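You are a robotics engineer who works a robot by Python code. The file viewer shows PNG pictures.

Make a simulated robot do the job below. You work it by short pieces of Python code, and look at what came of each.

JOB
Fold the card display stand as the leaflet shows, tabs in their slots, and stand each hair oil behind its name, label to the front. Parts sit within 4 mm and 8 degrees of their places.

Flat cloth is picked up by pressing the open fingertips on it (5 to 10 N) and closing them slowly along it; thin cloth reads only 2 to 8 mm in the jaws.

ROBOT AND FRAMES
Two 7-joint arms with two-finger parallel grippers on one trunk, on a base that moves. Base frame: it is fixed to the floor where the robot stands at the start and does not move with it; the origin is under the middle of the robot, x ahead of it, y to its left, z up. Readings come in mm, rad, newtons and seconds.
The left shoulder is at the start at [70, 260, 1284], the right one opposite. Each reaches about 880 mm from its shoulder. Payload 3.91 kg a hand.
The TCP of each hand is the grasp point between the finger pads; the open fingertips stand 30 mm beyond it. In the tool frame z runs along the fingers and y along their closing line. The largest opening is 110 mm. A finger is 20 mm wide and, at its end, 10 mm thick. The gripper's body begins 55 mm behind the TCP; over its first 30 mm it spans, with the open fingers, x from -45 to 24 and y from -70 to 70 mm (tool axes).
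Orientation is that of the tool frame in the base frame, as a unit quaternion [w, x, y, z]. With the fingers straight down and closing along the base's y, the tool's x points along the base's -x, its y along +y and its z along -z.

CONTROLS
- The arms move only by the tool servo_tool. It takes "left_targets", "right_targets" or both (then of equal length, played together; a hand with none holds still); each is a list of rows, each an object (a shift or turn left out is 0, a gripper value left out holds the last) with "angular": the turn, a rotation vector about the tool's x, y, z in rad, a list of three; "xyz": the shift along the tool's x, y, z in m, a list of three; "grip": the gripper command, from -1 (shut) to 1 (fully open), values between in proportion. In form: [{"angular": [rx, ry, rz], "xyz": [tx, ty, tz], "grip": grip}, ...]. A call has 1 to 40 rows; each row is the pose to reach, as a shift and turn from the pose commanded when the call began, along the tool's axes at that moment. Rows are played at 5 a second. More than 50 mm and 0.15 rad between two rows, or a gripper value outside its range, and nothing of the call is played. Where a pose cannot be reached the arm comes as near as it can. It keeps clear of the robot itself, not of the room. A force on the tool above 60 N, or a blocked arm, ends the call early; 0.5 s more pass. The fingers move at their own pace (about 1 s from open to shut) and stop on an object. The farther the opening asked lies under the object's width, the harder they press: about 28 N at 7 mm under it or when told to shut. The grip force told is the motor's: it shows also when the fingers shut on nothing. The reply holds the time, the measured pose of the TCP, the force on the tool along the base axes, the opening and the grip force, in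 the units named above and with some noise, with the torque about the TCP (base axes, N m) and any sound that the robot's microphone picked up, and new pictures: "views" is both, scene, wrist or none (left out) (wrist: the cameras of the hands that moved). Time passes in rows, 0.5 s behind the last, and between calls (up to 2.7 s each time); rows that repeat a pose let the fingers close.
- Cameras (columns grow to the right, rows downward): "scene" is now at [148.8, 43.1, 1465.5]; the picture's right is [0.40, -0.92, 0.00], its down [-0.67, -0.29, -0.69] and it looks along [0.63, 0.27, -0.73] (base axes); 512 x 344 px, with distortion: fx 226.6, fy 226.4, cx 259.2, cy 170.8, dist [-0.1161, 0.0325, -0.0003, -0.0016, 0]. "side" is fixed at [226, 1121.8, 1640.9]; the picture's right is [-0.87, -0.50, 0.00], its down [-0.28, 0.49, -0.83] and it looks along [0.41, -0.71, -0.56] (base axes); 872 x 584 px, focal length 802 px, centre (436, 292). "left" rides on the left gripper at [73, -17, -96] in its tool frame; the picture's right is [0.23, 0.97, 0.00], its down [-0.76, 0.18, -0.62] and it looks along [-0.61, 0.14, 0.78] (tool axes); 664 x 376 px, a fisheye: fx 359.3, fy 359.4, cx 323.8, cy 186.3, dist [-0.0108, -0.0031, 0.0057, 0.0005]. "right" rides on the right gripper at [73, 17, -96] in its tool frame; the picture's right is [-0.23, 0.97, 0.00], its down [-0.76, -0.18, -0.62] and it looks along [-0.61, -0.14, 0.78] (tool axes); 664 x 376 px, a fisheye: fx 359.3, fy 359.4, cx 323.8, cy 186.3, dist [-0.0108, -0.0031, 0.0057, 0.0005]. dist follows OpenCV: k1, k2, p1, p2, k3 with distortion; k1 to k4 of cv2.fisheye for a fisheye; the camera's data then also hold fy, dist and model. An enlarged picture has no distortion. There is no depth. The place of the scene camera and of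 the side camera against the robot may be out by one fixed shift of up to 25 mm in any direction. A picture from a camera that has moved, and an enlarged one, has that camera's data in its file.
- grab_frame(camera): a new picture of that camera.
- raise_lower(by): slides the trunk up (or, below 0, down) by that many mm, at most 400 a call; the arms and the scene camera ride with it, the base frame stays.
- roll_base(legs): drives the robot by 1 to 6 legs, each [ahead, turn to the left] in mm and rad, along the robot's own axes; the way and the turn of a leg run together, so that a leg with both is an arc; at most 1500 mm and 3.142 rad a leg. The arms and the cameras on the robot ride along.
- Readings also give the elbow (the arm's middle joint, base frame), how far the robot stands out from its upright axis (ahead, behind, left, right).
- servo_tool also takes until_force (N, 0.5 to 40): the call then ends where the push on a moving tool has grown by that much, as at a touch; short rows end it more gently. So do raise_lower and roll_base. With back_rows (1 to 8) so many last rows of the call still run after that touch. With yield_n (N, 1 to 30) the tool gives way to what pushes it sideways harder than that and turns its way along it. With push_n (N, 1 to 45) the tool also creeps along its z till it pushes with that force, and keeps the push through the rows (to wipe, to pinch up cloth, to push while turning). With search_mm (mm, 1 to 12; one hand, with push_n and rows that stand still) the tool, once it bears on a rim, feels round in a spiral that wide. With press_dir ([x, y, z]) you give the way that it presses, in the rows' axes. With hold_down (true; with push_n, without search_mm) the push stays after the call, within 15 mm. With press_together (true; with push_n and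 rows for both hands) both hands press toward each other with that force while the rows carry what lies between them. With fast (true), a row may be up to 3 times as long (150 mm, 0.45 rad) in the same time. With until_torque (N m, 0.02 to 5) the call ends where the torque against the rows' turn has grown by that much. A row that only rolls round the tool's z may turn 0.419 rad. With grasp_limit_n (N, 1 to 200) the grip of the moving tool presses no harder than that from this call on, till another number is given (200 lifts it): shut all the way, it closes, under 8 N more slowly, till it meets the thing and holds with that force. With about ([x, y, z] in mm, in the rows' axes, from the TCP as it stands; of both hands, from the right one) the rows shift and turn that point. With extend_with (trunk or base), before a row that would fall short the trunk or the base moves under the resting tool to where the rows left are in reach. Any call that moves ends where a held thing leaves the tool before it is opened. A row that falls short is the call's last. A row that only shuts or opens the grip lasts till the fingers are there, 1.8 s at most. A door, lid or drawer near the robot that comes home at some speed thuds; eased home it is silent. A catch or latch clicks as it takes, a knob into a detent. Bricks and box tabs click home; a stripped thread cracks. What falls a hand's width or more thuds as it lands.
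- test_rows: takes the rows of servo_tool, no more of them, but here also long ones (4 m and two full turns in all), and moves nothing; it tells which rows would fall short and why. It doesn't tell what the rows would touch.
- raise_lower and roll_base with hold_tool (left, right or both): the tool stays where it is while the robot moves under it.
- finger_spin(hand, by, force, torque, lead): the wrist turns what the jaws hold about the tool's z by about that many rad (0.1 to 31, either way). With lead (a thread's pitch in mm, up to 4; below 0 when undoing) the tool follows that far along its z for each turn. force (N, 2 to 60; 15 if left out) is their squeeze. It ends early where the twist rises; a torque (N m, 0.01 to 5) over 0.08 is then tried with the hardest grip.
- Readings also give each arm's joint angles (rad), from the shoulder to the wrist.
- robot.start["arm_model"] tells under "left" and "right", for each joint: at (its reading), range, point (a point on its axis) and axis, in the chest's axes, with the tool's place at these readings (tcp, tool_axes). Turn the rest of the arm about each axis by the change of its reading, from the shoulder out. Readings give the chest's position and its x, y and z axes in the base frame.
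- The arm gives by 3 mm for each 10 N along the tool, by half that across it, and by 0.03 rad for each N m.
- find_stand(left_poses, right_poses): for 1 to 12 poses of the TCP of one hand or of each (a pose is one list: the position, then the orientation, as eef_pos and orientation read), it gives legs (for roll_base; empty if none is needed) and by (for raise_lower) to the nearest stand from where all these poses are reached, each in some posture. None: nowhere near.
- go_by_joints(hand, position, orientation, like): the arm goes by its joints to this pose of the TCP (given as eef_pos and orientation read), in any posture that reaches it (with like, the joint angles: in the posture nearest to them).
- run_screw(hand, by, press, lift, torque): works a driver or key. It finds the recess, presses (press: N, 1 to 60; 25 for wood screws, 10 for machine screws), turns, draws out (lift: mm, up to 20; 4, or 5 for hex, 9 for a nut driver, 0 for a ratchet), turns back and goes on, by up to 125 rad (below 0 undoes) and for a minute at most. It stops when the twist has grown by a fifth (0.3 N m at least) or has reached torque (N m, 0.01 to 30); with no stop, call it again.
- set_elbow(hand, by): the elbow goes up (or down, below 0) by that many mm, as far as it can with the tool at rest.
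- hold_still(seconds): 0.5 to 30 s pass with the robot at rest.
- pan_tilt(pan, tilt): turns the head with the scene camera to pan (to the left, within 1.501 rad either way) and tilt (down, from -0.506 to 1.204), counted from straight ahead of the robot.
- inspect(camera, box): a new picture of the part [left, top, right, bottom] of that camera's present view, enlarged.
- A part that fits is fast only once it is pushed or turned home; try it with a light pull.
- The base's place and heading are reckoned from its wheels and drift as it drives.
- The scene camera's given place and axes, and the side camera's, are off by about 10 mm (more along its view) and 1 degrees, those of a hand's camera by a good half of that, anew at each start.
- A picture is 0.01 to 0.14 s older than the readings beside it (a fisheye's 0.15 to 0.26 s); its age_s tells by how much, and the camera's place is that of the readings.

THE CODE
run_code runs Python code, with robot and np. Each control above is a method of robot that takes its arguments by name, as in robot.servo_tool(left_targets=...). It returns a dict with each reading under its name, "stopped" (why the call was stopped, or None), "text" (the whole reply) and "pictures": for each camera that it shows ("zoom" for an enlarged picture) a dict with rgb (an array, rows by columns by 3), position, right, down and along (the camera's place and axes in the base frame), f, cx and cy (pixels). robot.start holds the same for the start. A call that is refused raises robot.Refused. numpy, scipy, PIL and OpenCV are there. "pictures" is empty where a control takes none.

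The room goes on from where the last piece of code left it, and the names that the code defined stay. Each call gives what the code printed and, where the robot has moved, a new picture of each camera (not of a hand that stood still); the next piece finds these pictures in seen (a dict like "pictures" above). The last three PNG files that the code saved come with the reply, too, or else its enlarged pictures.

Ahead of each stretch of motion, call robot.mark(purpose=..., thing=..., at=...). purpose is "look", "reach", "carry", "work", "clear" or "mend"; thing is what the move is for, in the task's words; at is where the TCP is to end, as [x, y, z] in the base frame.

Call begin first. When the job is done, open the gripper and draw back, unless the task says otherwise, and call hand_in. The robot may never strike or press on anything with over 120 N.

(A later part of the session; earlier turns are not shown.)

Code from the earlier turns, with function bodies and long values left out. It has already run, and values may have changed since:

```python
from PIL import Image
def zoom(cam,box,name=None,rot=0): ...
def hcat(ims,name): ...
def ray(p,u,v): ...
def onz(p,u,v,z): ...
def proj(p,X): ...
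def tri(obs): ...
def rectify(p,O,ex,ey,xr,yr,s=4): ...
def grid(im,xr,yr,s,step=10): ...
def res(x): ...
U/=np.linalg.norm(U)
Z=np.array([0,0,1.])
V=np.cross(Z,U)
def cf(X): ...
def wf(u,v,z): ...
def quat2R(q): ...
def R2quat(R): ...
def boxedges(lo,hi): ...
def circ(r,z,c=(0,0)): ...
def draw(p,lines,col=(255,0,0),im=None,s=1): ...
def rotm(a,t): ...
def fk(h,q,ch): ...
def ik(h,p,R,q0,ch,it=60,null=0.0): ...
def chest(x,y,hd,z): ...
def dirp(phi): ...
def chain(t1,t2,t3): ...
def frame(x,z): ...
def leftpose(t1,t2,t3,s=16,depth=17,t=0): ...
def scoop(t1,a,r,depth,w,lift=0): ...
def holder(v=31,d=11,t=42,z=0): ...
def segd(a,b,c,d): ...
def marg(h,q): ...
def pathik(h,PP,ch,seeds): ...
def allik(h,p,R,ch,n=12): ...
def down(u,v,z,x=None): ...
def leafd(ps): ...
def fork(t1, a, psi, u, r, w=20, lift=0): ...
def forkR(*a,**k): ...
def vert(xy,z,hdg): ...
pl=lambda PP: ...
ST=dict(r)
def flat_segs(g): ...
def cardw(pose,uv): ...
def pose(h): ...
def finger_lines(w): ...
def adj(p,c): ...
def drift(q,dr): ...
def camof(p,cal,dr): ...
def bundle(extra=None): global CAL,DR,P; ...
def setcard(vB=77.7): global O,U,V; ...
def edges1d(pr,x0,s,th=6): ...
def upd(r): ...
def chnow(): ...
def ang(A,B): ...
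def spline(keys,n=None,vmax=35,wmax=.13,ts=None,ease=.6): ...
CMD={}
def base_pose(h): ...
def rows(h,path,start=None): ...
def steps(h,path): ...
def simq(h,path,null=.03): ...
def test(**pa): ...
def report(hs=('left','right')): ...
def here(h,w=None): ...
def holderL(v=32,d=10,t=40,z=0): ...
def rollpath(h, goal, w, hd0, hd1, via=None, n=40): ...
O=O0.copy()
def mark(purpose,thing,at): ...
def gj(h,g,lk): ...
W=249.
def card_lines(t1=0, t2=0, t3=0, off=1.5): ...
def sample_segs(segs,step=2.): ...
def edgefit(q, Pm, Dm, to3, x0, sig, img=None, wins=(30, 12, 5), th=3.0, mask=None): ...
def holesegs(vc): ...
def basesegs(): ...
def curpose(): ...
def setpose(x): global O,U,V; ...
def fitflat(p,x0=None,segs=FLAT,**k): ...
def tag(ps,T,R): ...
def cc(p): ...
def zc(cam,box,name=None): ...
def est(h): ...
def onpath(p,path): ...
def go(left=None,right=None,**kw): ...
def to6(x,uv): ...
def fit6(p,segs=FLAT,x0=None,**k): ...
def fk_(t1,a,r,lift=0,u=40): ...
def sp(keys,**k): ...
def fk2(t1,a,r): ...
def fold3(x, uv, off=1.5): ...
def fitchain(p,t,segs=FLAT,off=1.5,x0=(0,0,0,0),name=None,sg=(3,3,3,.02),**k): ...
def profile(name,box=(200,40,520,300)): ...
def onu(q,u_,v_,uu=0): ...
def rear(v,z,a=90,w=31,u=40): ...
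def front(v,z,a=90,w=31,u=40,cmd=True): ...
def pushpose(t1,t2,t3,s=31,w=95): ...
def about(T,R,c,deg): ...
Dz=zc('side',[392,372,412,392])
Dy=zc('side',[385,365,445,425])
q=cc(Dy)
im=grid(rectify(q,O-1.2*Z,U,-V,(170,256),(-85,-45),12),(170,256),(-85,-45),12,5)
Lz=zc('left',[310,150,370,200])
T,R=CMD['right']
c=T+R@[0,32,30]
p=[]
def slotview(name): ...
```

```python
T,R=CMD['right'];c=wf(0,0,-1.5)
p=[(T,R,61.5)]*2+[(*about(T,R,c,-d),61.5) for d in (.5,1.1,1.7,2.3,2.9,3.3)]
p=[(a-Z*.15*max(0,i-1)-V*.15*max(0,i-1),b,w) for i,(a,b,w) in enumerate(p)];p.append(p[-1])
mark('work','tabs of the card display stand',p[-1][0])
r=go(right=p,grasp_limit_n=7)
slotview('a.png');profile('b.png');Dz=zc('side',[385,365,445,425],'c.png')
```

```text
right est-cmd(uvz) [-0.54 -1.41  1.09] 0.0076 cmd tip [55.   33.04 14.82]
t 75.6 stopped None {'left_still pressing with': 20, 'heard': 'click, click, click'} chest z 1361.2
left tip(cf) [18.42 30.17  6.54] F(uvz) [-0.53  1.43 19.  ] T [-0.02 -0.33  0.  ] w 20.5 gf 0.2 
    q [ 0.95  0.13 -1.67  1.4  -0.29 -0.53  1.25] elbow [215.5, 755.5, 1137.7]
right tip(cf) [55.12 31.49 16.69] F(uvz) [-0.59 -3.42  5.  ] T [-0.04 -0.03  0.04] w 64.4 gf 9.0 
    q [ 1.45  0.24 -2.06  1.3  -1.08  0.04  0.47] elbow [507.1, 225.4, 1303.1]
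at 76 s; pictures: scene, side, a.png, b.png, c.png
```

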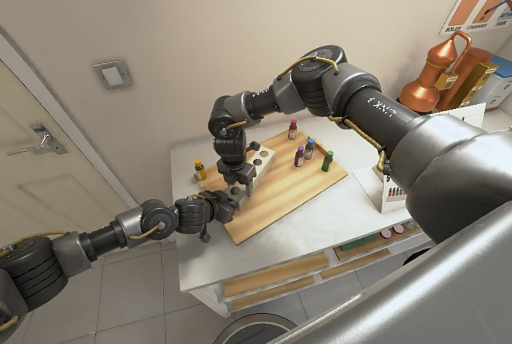

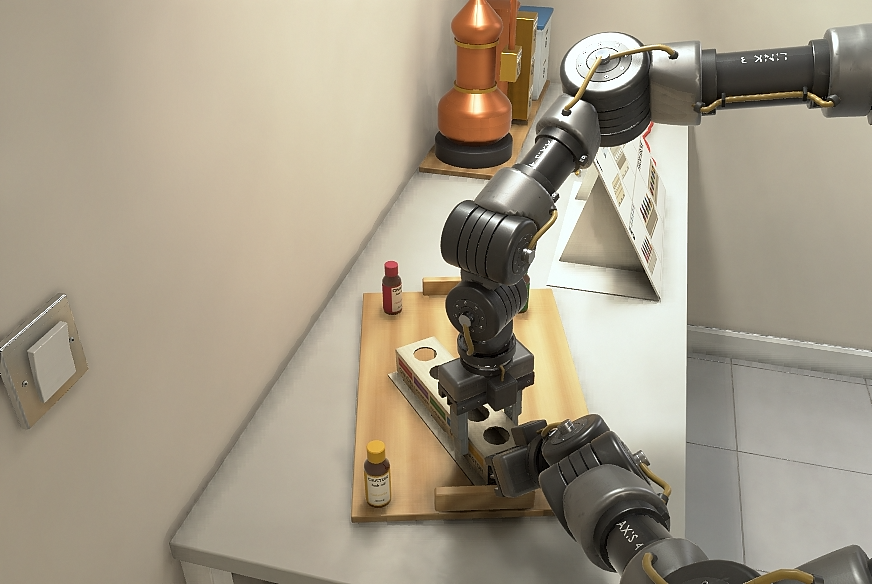

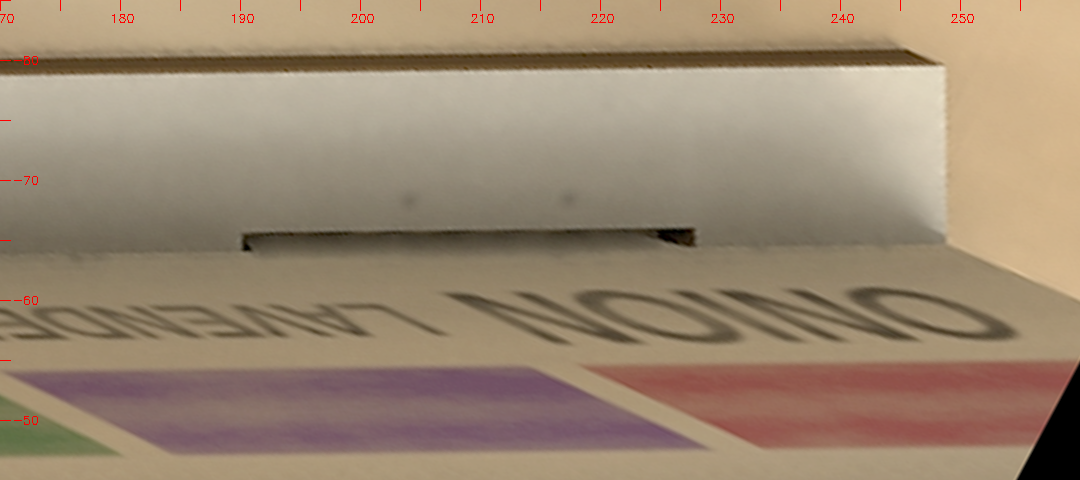

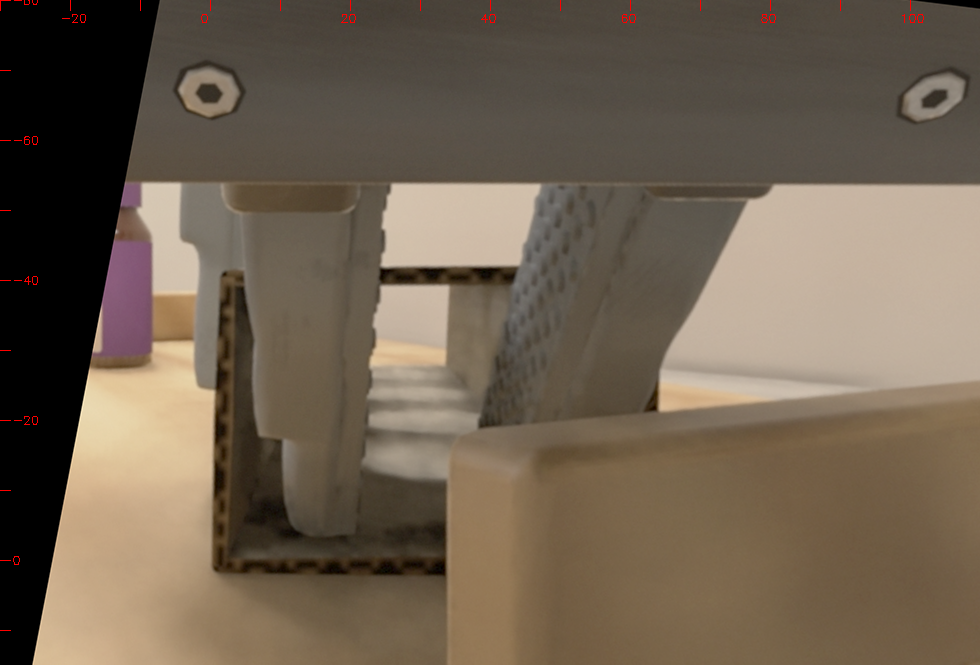

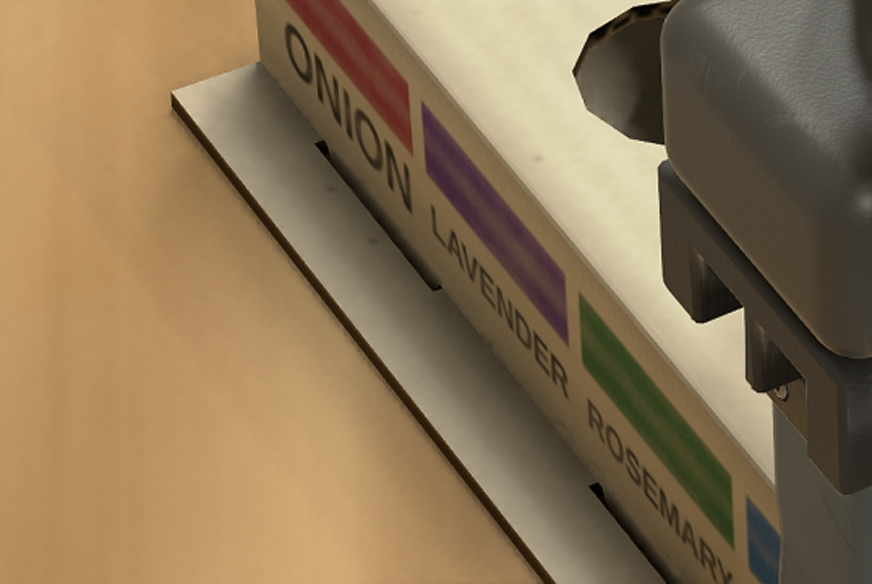

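```python
T,R=CMD['right'];c=wf(0,0,-1.5)
p=[]
for s in (.35,.7,1):
    a,b=about(T,R,c,2.5*s);p.append((a+s*(1.8*Z-.8*V),b,None))
mark('work','tabs of the card display stand',p[-1][0])
r=go(right=p)
T,R=CMD['right']
p=[(T,R,82),(T,R,82)]+spline([(T,R,82),(T+45*Z+8*U,R,82)],n=4,ease=.5)
mark('clear','card display stand',p[-1][0])
r=go(right=p)
slotview('a.png');profile('b.png');D8=zc('side',[375,330,535,495],'c.png')
```

```text
right est-cmd(uvz) [ 0.01 -0.91  0.04] 0.0067 cmd tip [55.   31.5  18.05]
t 76.5 stopped None {'left_still pressing with': 20} chest z 1362.3
left tip(cf) [18.75 30.41  6.53] F(uvz) [-0.22 -0.6  21.  ] T [ 0.02 -0.33 -0.02] w 20.0 gf 0.0 
    q [ 0.95  0.13 -1.67  1.41 -0.3  -0.53  1.25] elbow [215.1, 753.8, 1141.3]
right tip(cf) [54.68 30.57 18.97] F(uvz) [ 1.93  0.49 -0.4 ] T [ 0.    0.07 -0.02] w 64.4 gf 9.0 
    q [ 1.45  0.28 -2.04  1.36 -1.06 -0.01  0.49] elbow [508.0, 213.7, 1306.0]
right est-cmd(uvz) [-0.47 -0.52  0.76] 0.0076 cmd tip [63.   31.5  63.05]
t 78.3 stopped None {'left_still pressing with': 20} chest z 1362.4
left tip(cf) [18.85 30.38  6.55] F(uvz) [-0.08 -0.64 19.2 ] T [ 0.01 -0.3   0.03] w 20.0 gf 0.1 
    q [ 0.95  0.13 -1.67  1.4  -0.29 -0.53  1.25] elbow [215.1, 753.8, 1141.3]
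right tip(cf) [62.13 31.74 64.07] F(uvz) [ 0.35  0.57 -0.5 ] T [-0.01  0.04 -0.02] w 82.4 gf 0.1 
    q [ 1.54  0.31 -2.03  1.45 -1.1   0.03  0.53] elbow [517.6, 205.2, 1339.6]
at 78 s; pictures: scene, right, side, a.png, b.png, c.png
```

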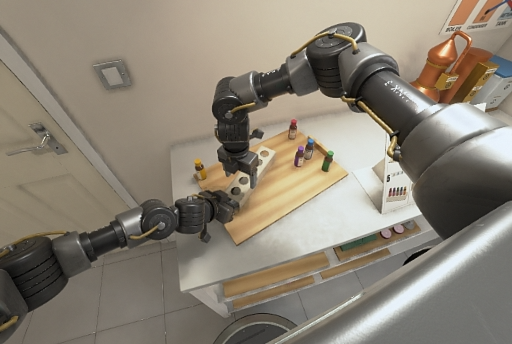

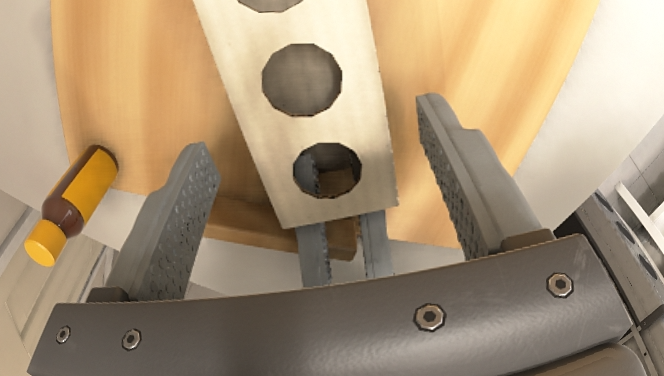

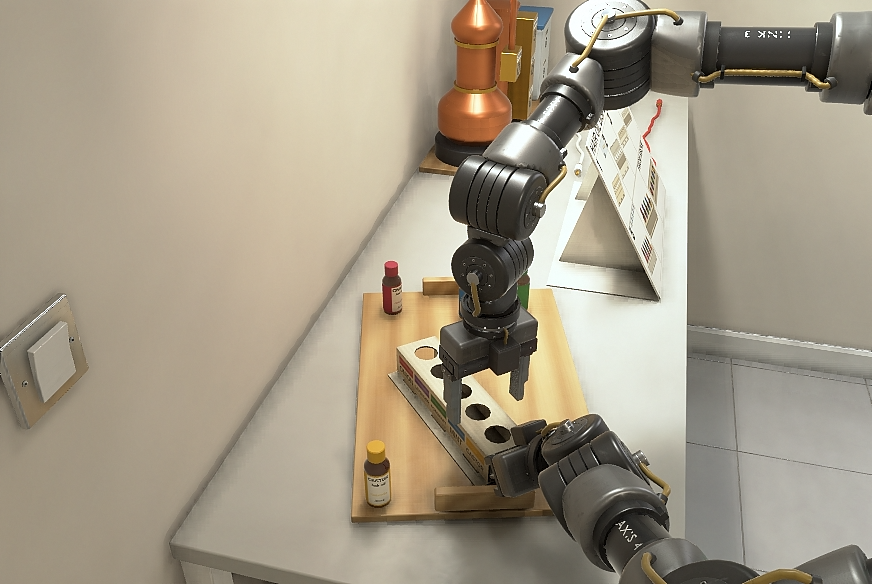

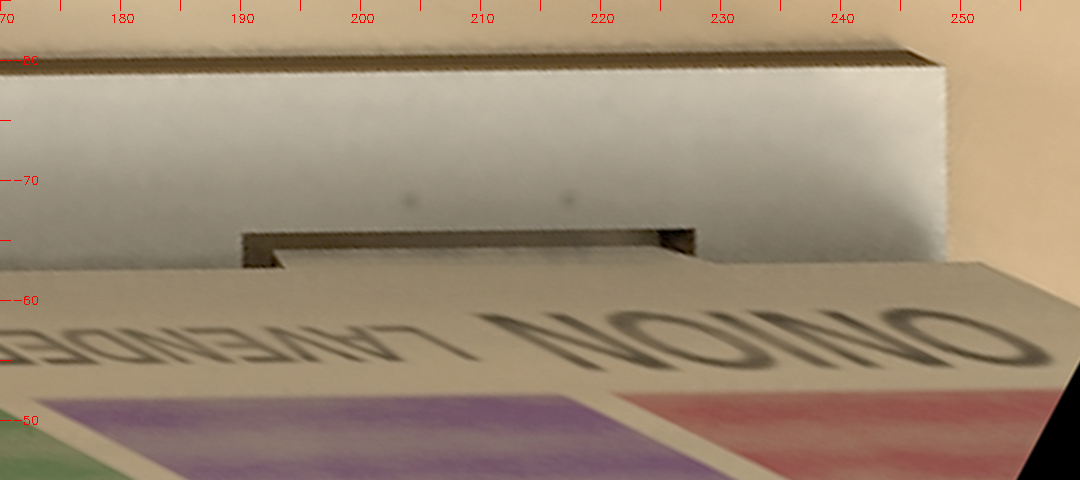

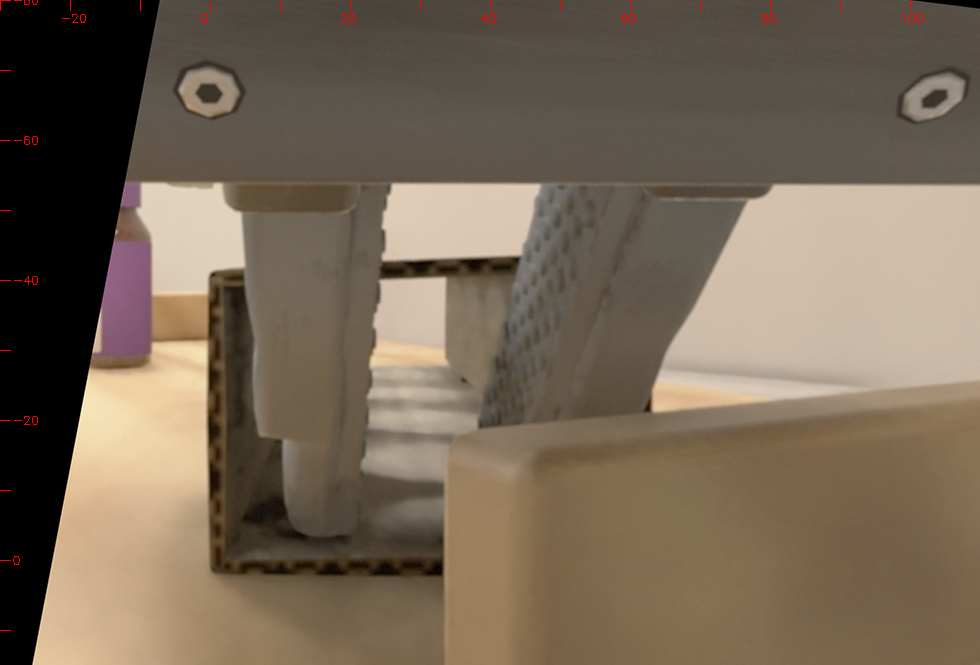

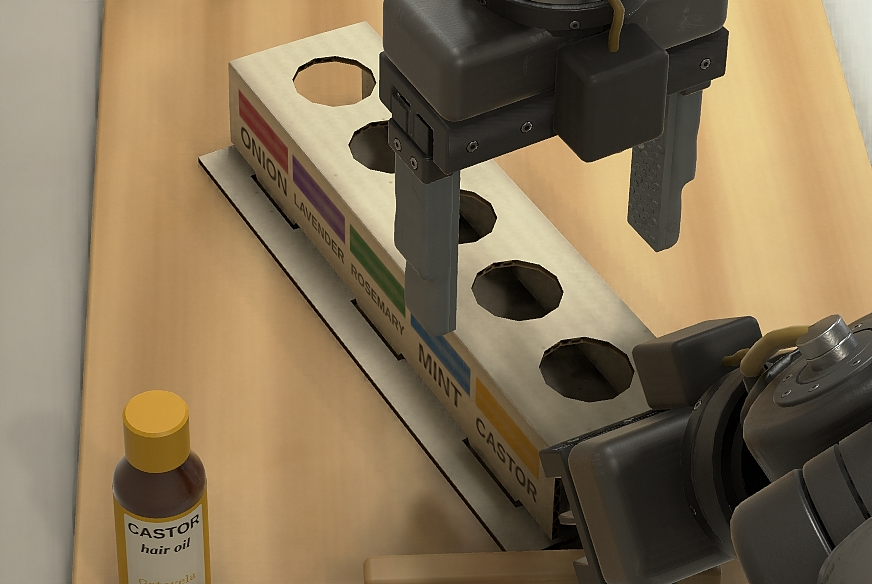

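```python
def vt(u,v,z,w=None): return wf(u,v,z+30),frame(U,-Z),w
g=vt(124,30.5,42)
mark('work','tabs of the card display stand',g[0])
r=go(right=spline([here('right'),vt(115,30.5,58,43),vt(124,30.5,48,43)],n=6),grasp_limit_n=200)
r=go(right=[vt(124,30.5,z) for z in np.arange(47,35,-1.)],until_force=10)
slotview('a.png');profile('b.png');D8=zc('side',[375,330,535,495],'c.png')
```

```text
right est-cmd(uvz) [-0.78 -0.43 -0.67] 0.0064 cmd tip [124.   30.5  48. ]
t 80.2 stopped None {'left_still pressing with': 20} chest z 1362.4
left tip(cf) [18.71 30.41  6.55] F(uvz) [ 0.11 -0.17 19.7 ] T [ 0.02 -0.34  0.01] w 20.0 gf 0.0 
    q [ 0.95  0.13 -1.67  1.4  -0.3  -0.53  1.25] elbow [215.1, 753.8, 1141.3]
right tip(cf) [123.11  30.91  47.57] F(uvz) [0.31 0.07 0.8 ] T [0.03 0.02 0.  ] w 41.7 gf 0.1 
    q [ 1.52  0.35 -2.07  1.27 -1.06  0.1   0.34] elbow [516.6, 190.2, 1326.1]
right est-cmd(uvz) [-1.38  0.21 -0.  ] 0.0047 cmd tip [124.    30.5   42.57]
t 83.0 stopped stopped in row 11 (right hand): the force on the tool changed by as much as was asked; the commanded pose now lies on the row's line, as far along as the tool got {'left_still pressing with': 20} chest z 1362.9
left tip(cf) [18.18 30.32  6.55] F(uvz) [ 0.29  0.3  18.7 ] T [ 0.03 -0.31 -0.01] w 20.0 gf 0.2 
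    q [ 0.95  0.13 -1.67  1.4  -0.3  -0.53  1.25] elbow [215.0, 756.2, 1138.9]
right tip(cf) [122.17  31.59  42.27] F(uvz) [-0.45  0.54  2.2 ] T [0.04 0.03 0.  ] w 41.7 gf 0.3 
    q [ 1.51  0.34 -2.07  1.25 -1.05  0.1   0.33] elbow [518.8, 189.5, 1324.5]
at 83 s; pictures: scene, right, side, a.png, b.png, c.png
```

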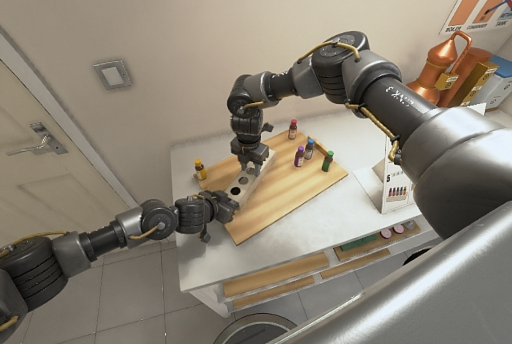

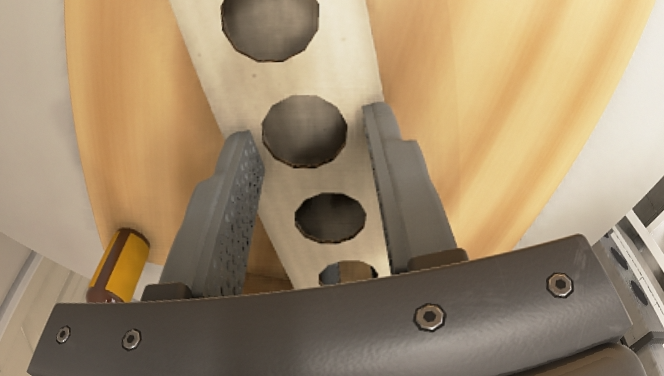

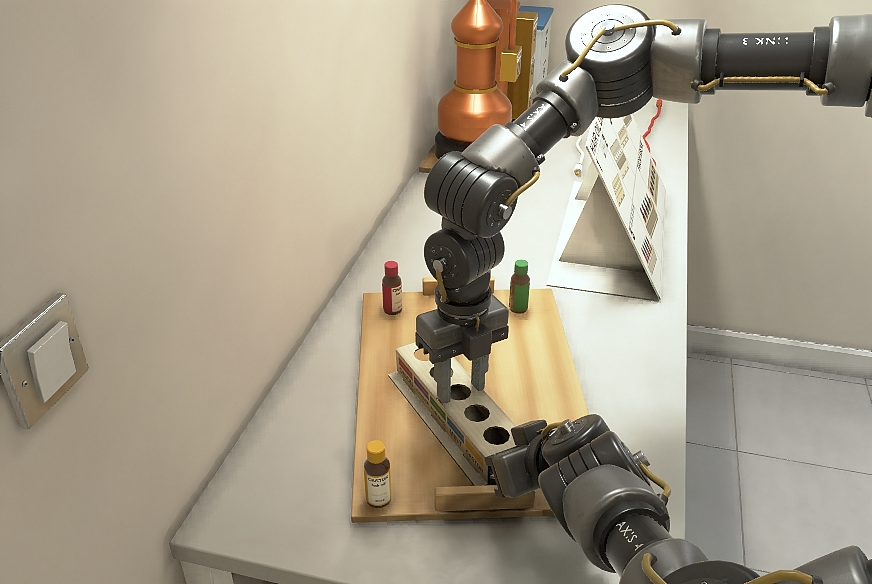

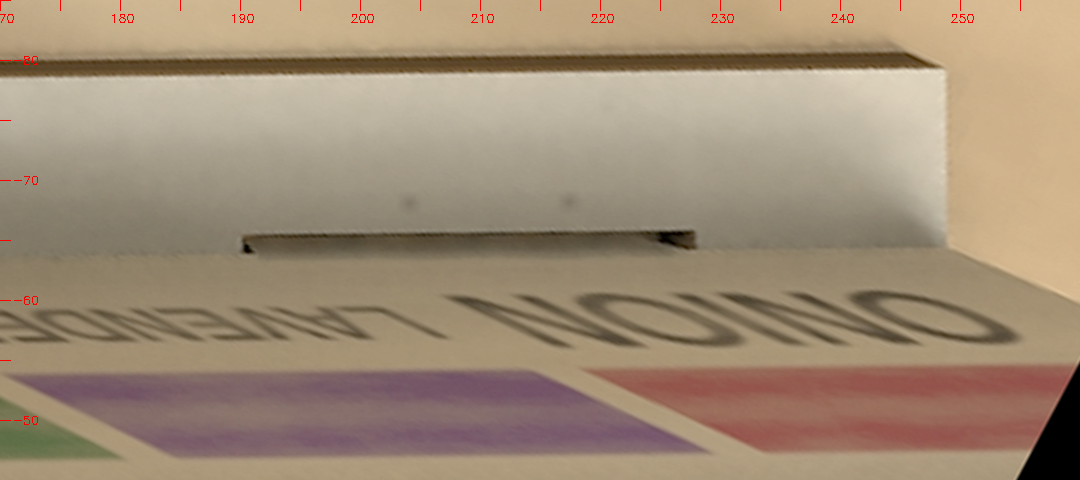

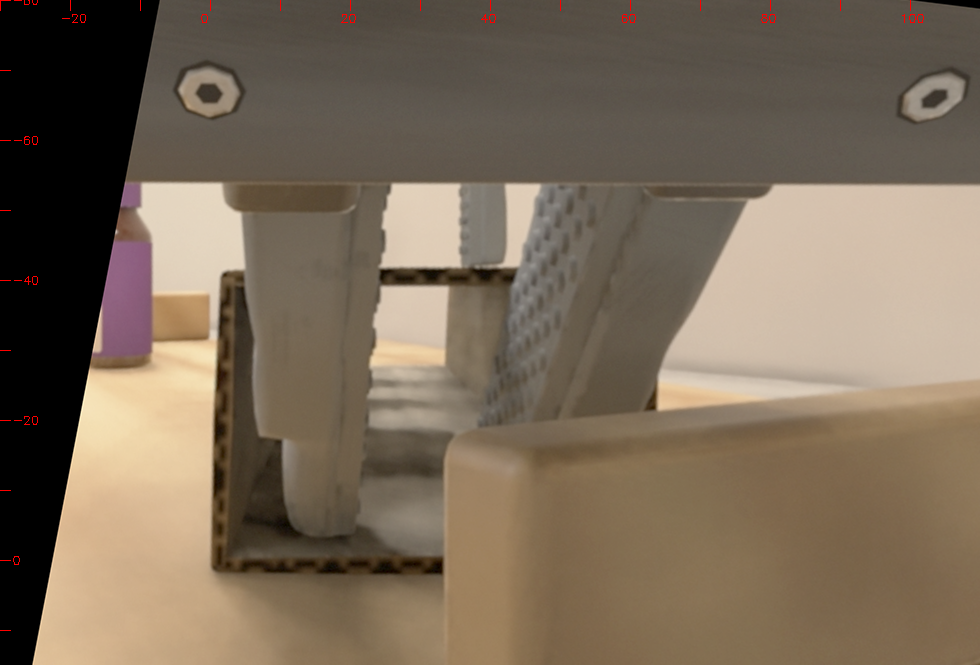

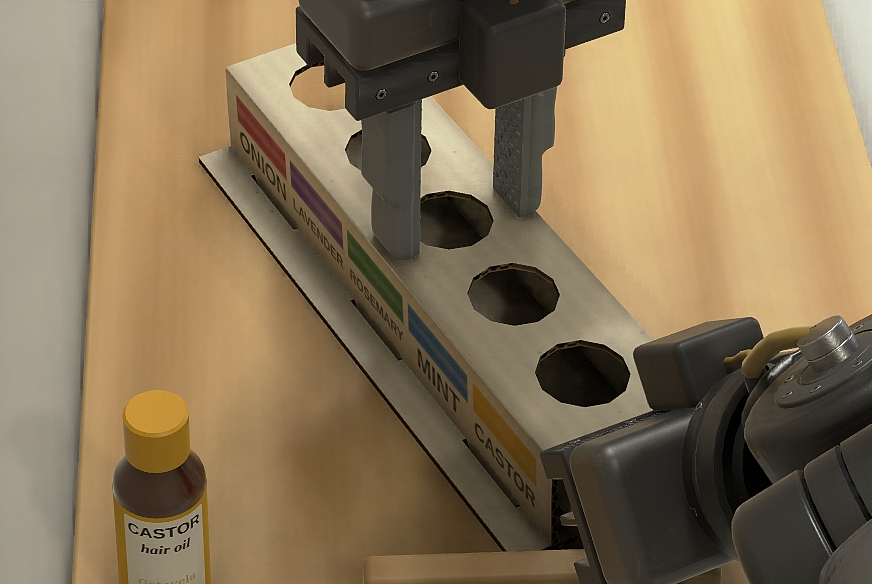

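```python
p=spline([here('right'),vt(130,28,75,43)],n=4);p=[(a,b,None) for a,b,_ in p]
mark('clear','card display stand',p[-1][0])
r=go(right=p)
slotview('a.png');profile('b.png');D8=zc('side',[375,330,535,495],'c.png')
```

```text
right est-cmd(uvz) [-0.   -1.06  1.09] 0.0047 cmd tip [130.  28.  75.]
t 84.3 stopped None {'left_still pressing with': 20} chest z 1363.0
left tip(cf) [18.4  30.39  6.54] F(uvz) [-0.96  0.23 19.3 ] T [-0.   -0.3   0.01] w 20.0 gf 0.0 
    q [ 0.95  0.13 -1.67  1.41 -0.3  -0.53  1.25] elbow [215.3, 755.4, 1138.8]
right tip(cf) [129.52  26.99  75.97] F(uvz) [ 0.75  0.11 -0.5 ] T [-0.04 -0.03  0.  ] w 41.7 gf 0.0 
    q [ 1.57  0.37 -2.05  1.31 -1.1   0.12  0.34] elbow [523.3, 177.0, 1345.4]
at 84 s; pictures: scene, right, side, a.png, b.png, c.png
```

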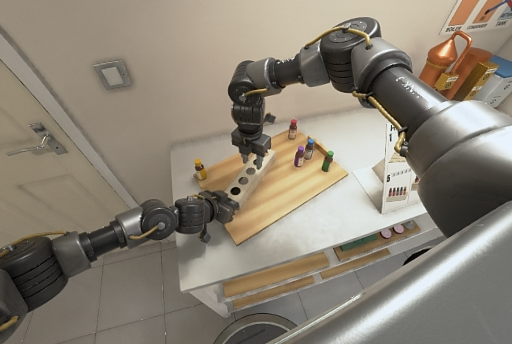

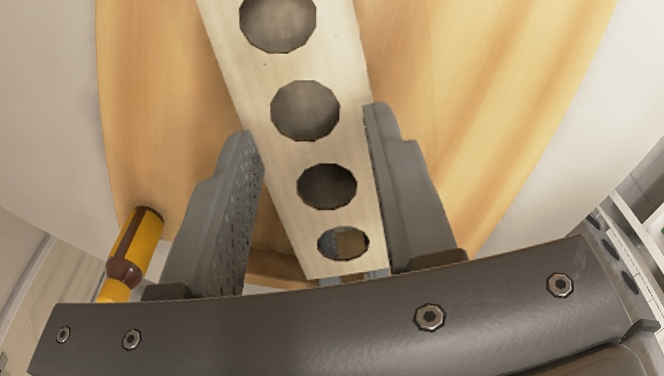

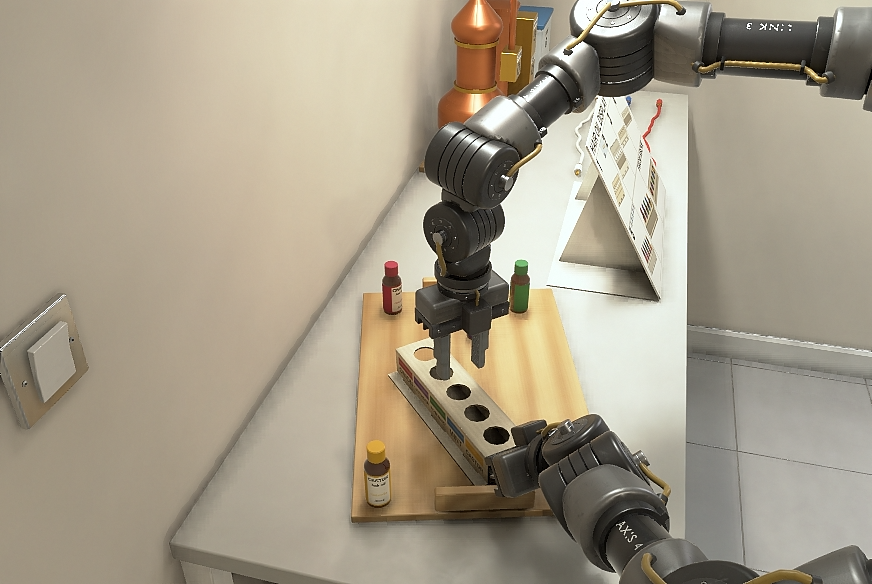

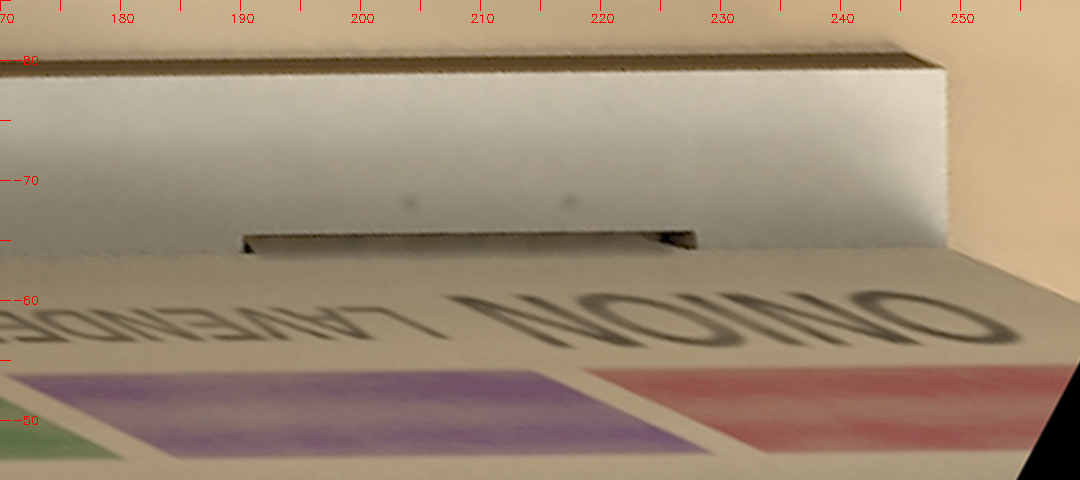

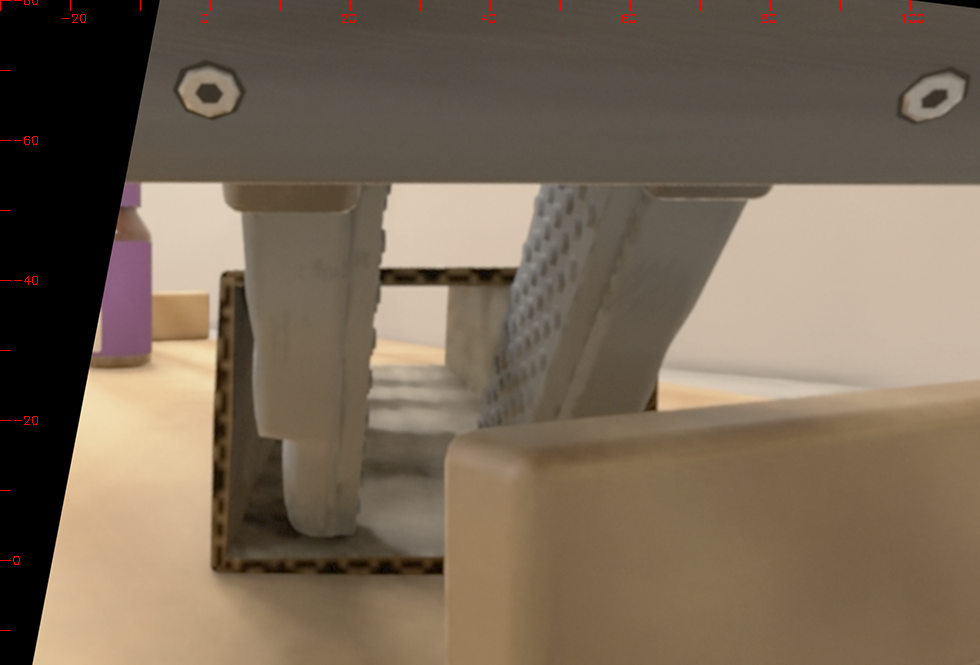

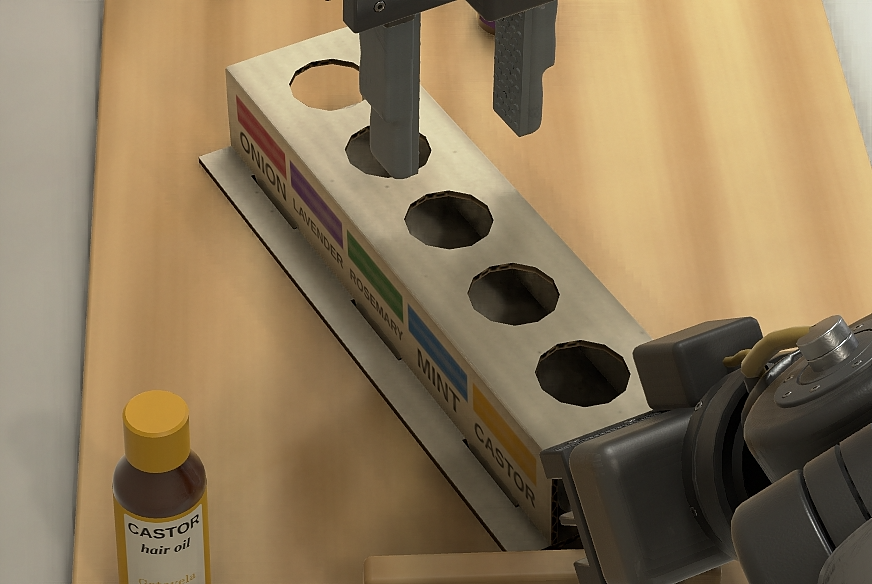

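```python
TOP=holesegs(30.85)+[((0,-1),(0,63)),((0,63),(W,63)),((W,63),(W,-1)),((W,-1.3),(0,-1.3))]
def fittop(p,x0=None,name=None,segs=None,**k):
    if x0 is None: x0=curpose();x0[:3]=wf(0,1,41.8)
    segs=segs or TOP
    x,info=edgefit(cc(p),*sample_segs(segs),cardw,x0,[5,5,4,.03],**k)
    print(p['cam'],'top origin',cf(x[:3]),'yaw',round(np.degrees(x[3]-curpose()[3]),2),'mid hole',cf(cardw(x,[124.6,30.85])),info)
    if name: Image.fromarray(draw(cc(p),cardw(x,np.array(segs,float)),s=1.2)).save(name)
    return x
R11=zc('right',[180,0,470,290]);xt=fittop(R11,name='c.png')
vc=cf(cardw(xt,[124.6,30.85]))[1]
c=wf(0,vc-32.3,-1.5)
def vtl(z,w,deg=-2): T,R,_=vt(124,vc-1.45,z);return (*about(T,R,c,deg),w)
mark('reach','card display stand',vtl(18,80)[0])
p=spline([here('right'),vtl(56,80),vtl(18,80)],n=9,ts=[0,5,9])+[vtl(18,61.5)]*2
r=go(right=p,grasp_limit_n=8)
mark('work','tabs of the card display stand',vtl(18,80,1)[0])
r=go(right=[vtl(18,None,d) for d in (-1.3,-.6,0,.6,1,1,1,1)])
def mom():
    T,R=pose('right');F=np.array(ST.get('right_mean force',ST['right_force']));return float((np.cross((T-c)/1000,F)+ST['right_wrist_torque'])@U)
print('moment about crease 1',mom())
slotview('a.png');profile('b.png')
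```

```text
right top origin [ 0.51  1.85 39.65] yaw 0.13 mid hole [125.04  32.98  39.65] (335, 289, 0.58)
right est-cmd(uvz) [-1.55 -0.64  0.49] 0.0043 cmd tip [124.    32.19  16.91]
t 88.0 stopped None {'left_mean force': [-0.53, -0.04, 19.96], 'left_still pressing with': 20, 'right_mean force': [0.55, 0.29, -0.16]} chest z 1363.1
left tip(cf) [18.55 30.38  6.52] F(uvz) [-1.53 -0.95 19.4 ] T [ 0.05 -0.29 -0.04] w 20.0 gf 0.1 
    q [ 0.95  0.13 -1.67  1.41 -0.3  -0.53  1.25] elbow [215.3, 755.4, 1138.8]
right tip(cf) [122.89  31.55  16.98] F(uvz) [0.27 0.52 0.  ] T [-0.04  0.09 -0.01] w 64.5 gf 6.4 
    q [ 1.45  0.29 -2.08  1.14 -1.06  0.12  0.29] elbow [511.6, 205.2, 1305.4]
right est-cmd(uvz) [-1.14 -0.43  0.43] 0.0054 cmd tip [124.    31.18  18.54]
t 89.7 stopped None {'left_mean force': [0.56, 0.17, 19.06], 'left_still pressing with': 20, 'right_mean force': [-2.32, -0.06, 1.2]} chest z 1363.1
left tip(cf) [18.58 30.25  6.54] F(uvz) [ 0.35  0.57 18.5 ] T [ 0.03 -0.28 -0.04] w 20.0 gf 0.0 
    q [ 0.95  0.12 -1.67  1.4  -0.3  -0.53  1.25] elbow [215.3, 755.4, 1138.8]
right tip(cf) [122.39  30.94  18.47] F(uvz) [-2.94 -0.76  1.7 ] T [-0.09 -0.01  0.  ] w 64.4 gf 6.1 
    q [ 1.45  0.34 -2.06  1.22 -1.02  0.07  0.31] elbow [513.3, 188.6, 1305.9]
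moment about crease 1 0.010023880895485955
at 90 s; pictures: scene, right, side, c.png, a.png, b.png
```

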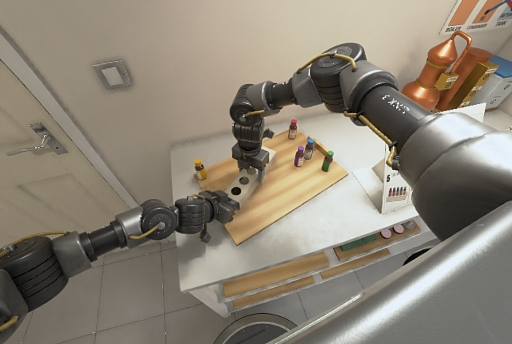

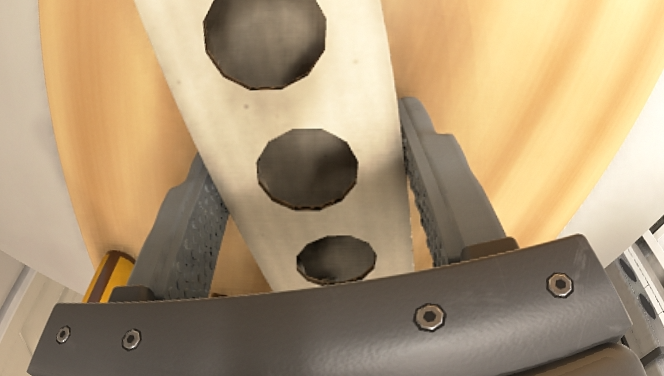

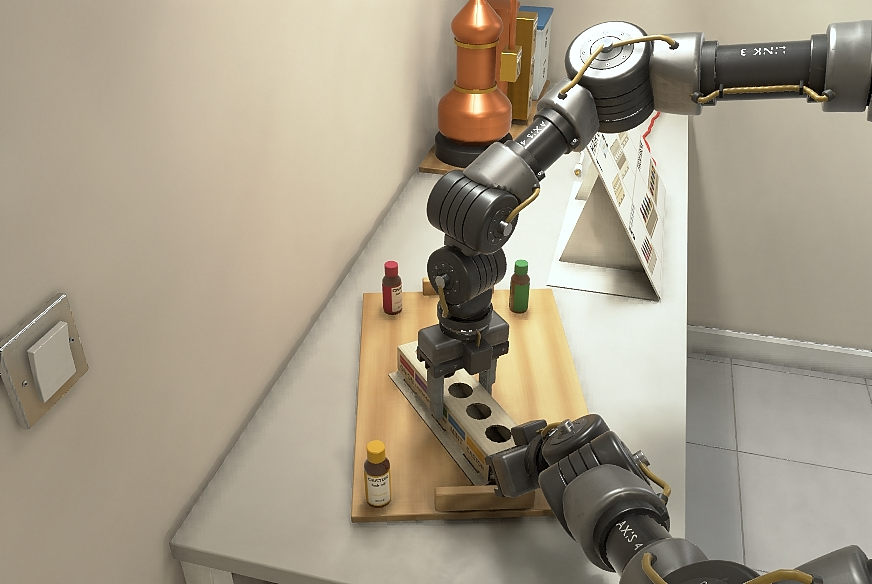

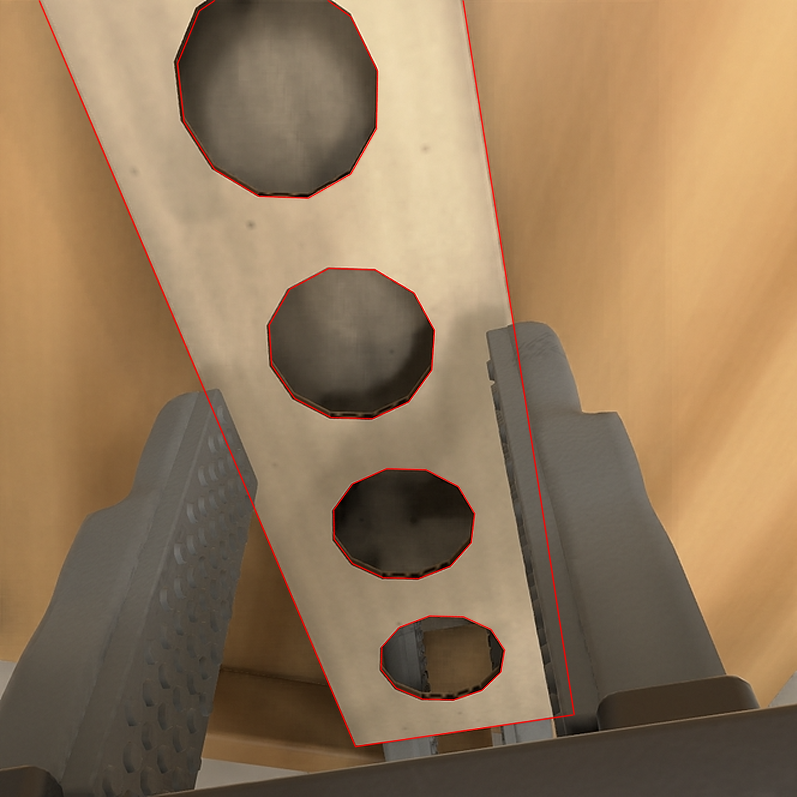

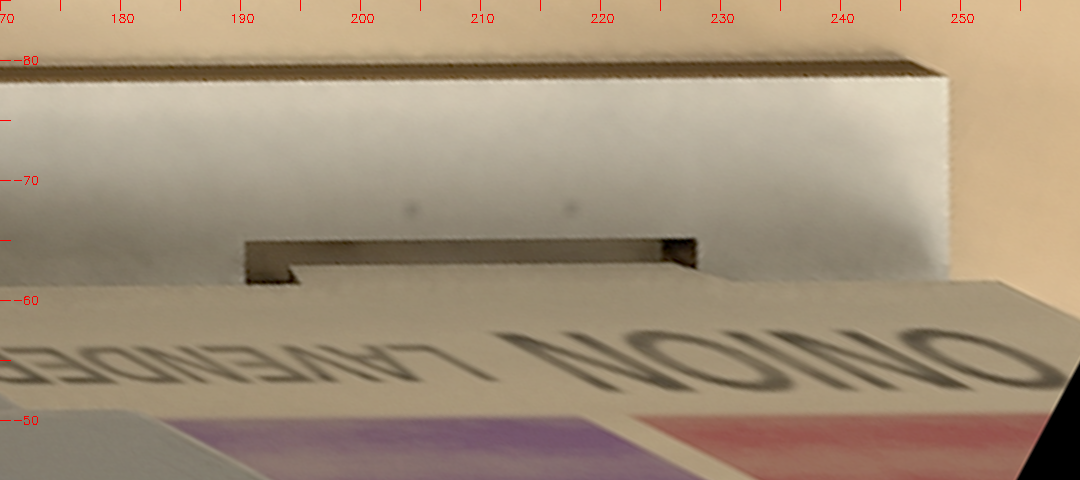

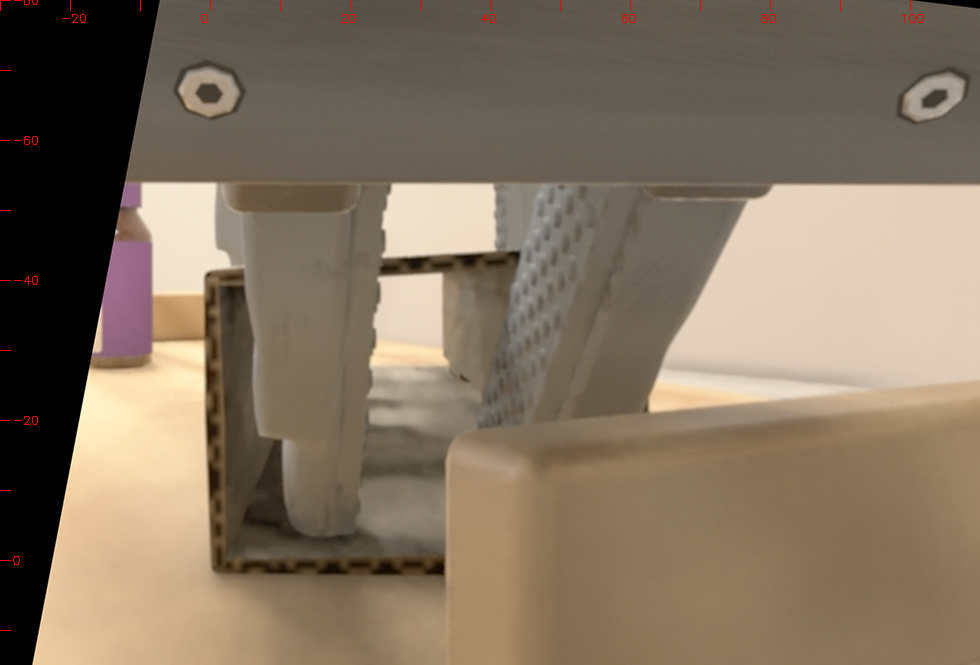

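```python
mark('work','tabs of the card display stand',vtl(18,80,8)[0])
r=go(right=[vtl(18,None,d) for d in (2.5,4.5,6.5,8,8,8,8)])
print('moment about crease 1',mom())
slotview('a.png');profile('b.png')
```

```text
right est-cmd(uvz) [-1.29 -0.23  0.6 ] 0.0064 cmd tip [124.    28.51  22.1 ]
t 91.2 stopped None {'left_mean force': [-1.38, -1.3, 19.69], 'left_still pressing with': 20, 'right_mean force': [-0.25, 1.91, -0.91]} chest z 1363.1
left tip(cf) [18.21 29.44  6.96] F(uvz) [-0.89 -1.61 19.7 ] T [ 0.02 -0.3  -0.02] w 20.0 gf 0.1 
    q [ 0.95  0.12 -1.67  1.41 -0.3  -0.53  1.25] elbow [214.0, 753.2, 1141.9]
right tip(cf) [123.38  28.23  22.55] F(uvz) [-2.11  1.52 -0.7 ] T [ 0.02 -0.05 -0.03] w 64.4 gf 6.1 
    q [ 1.45  0.45 -2.03  1.38 -0.92 -0.07  0.33] elbow [518.9, 147.6, 1308.0]
moment about crease 1 -0.08389306442609122
at 91 s; pictures: scene, right, side, a.png, b.png
```

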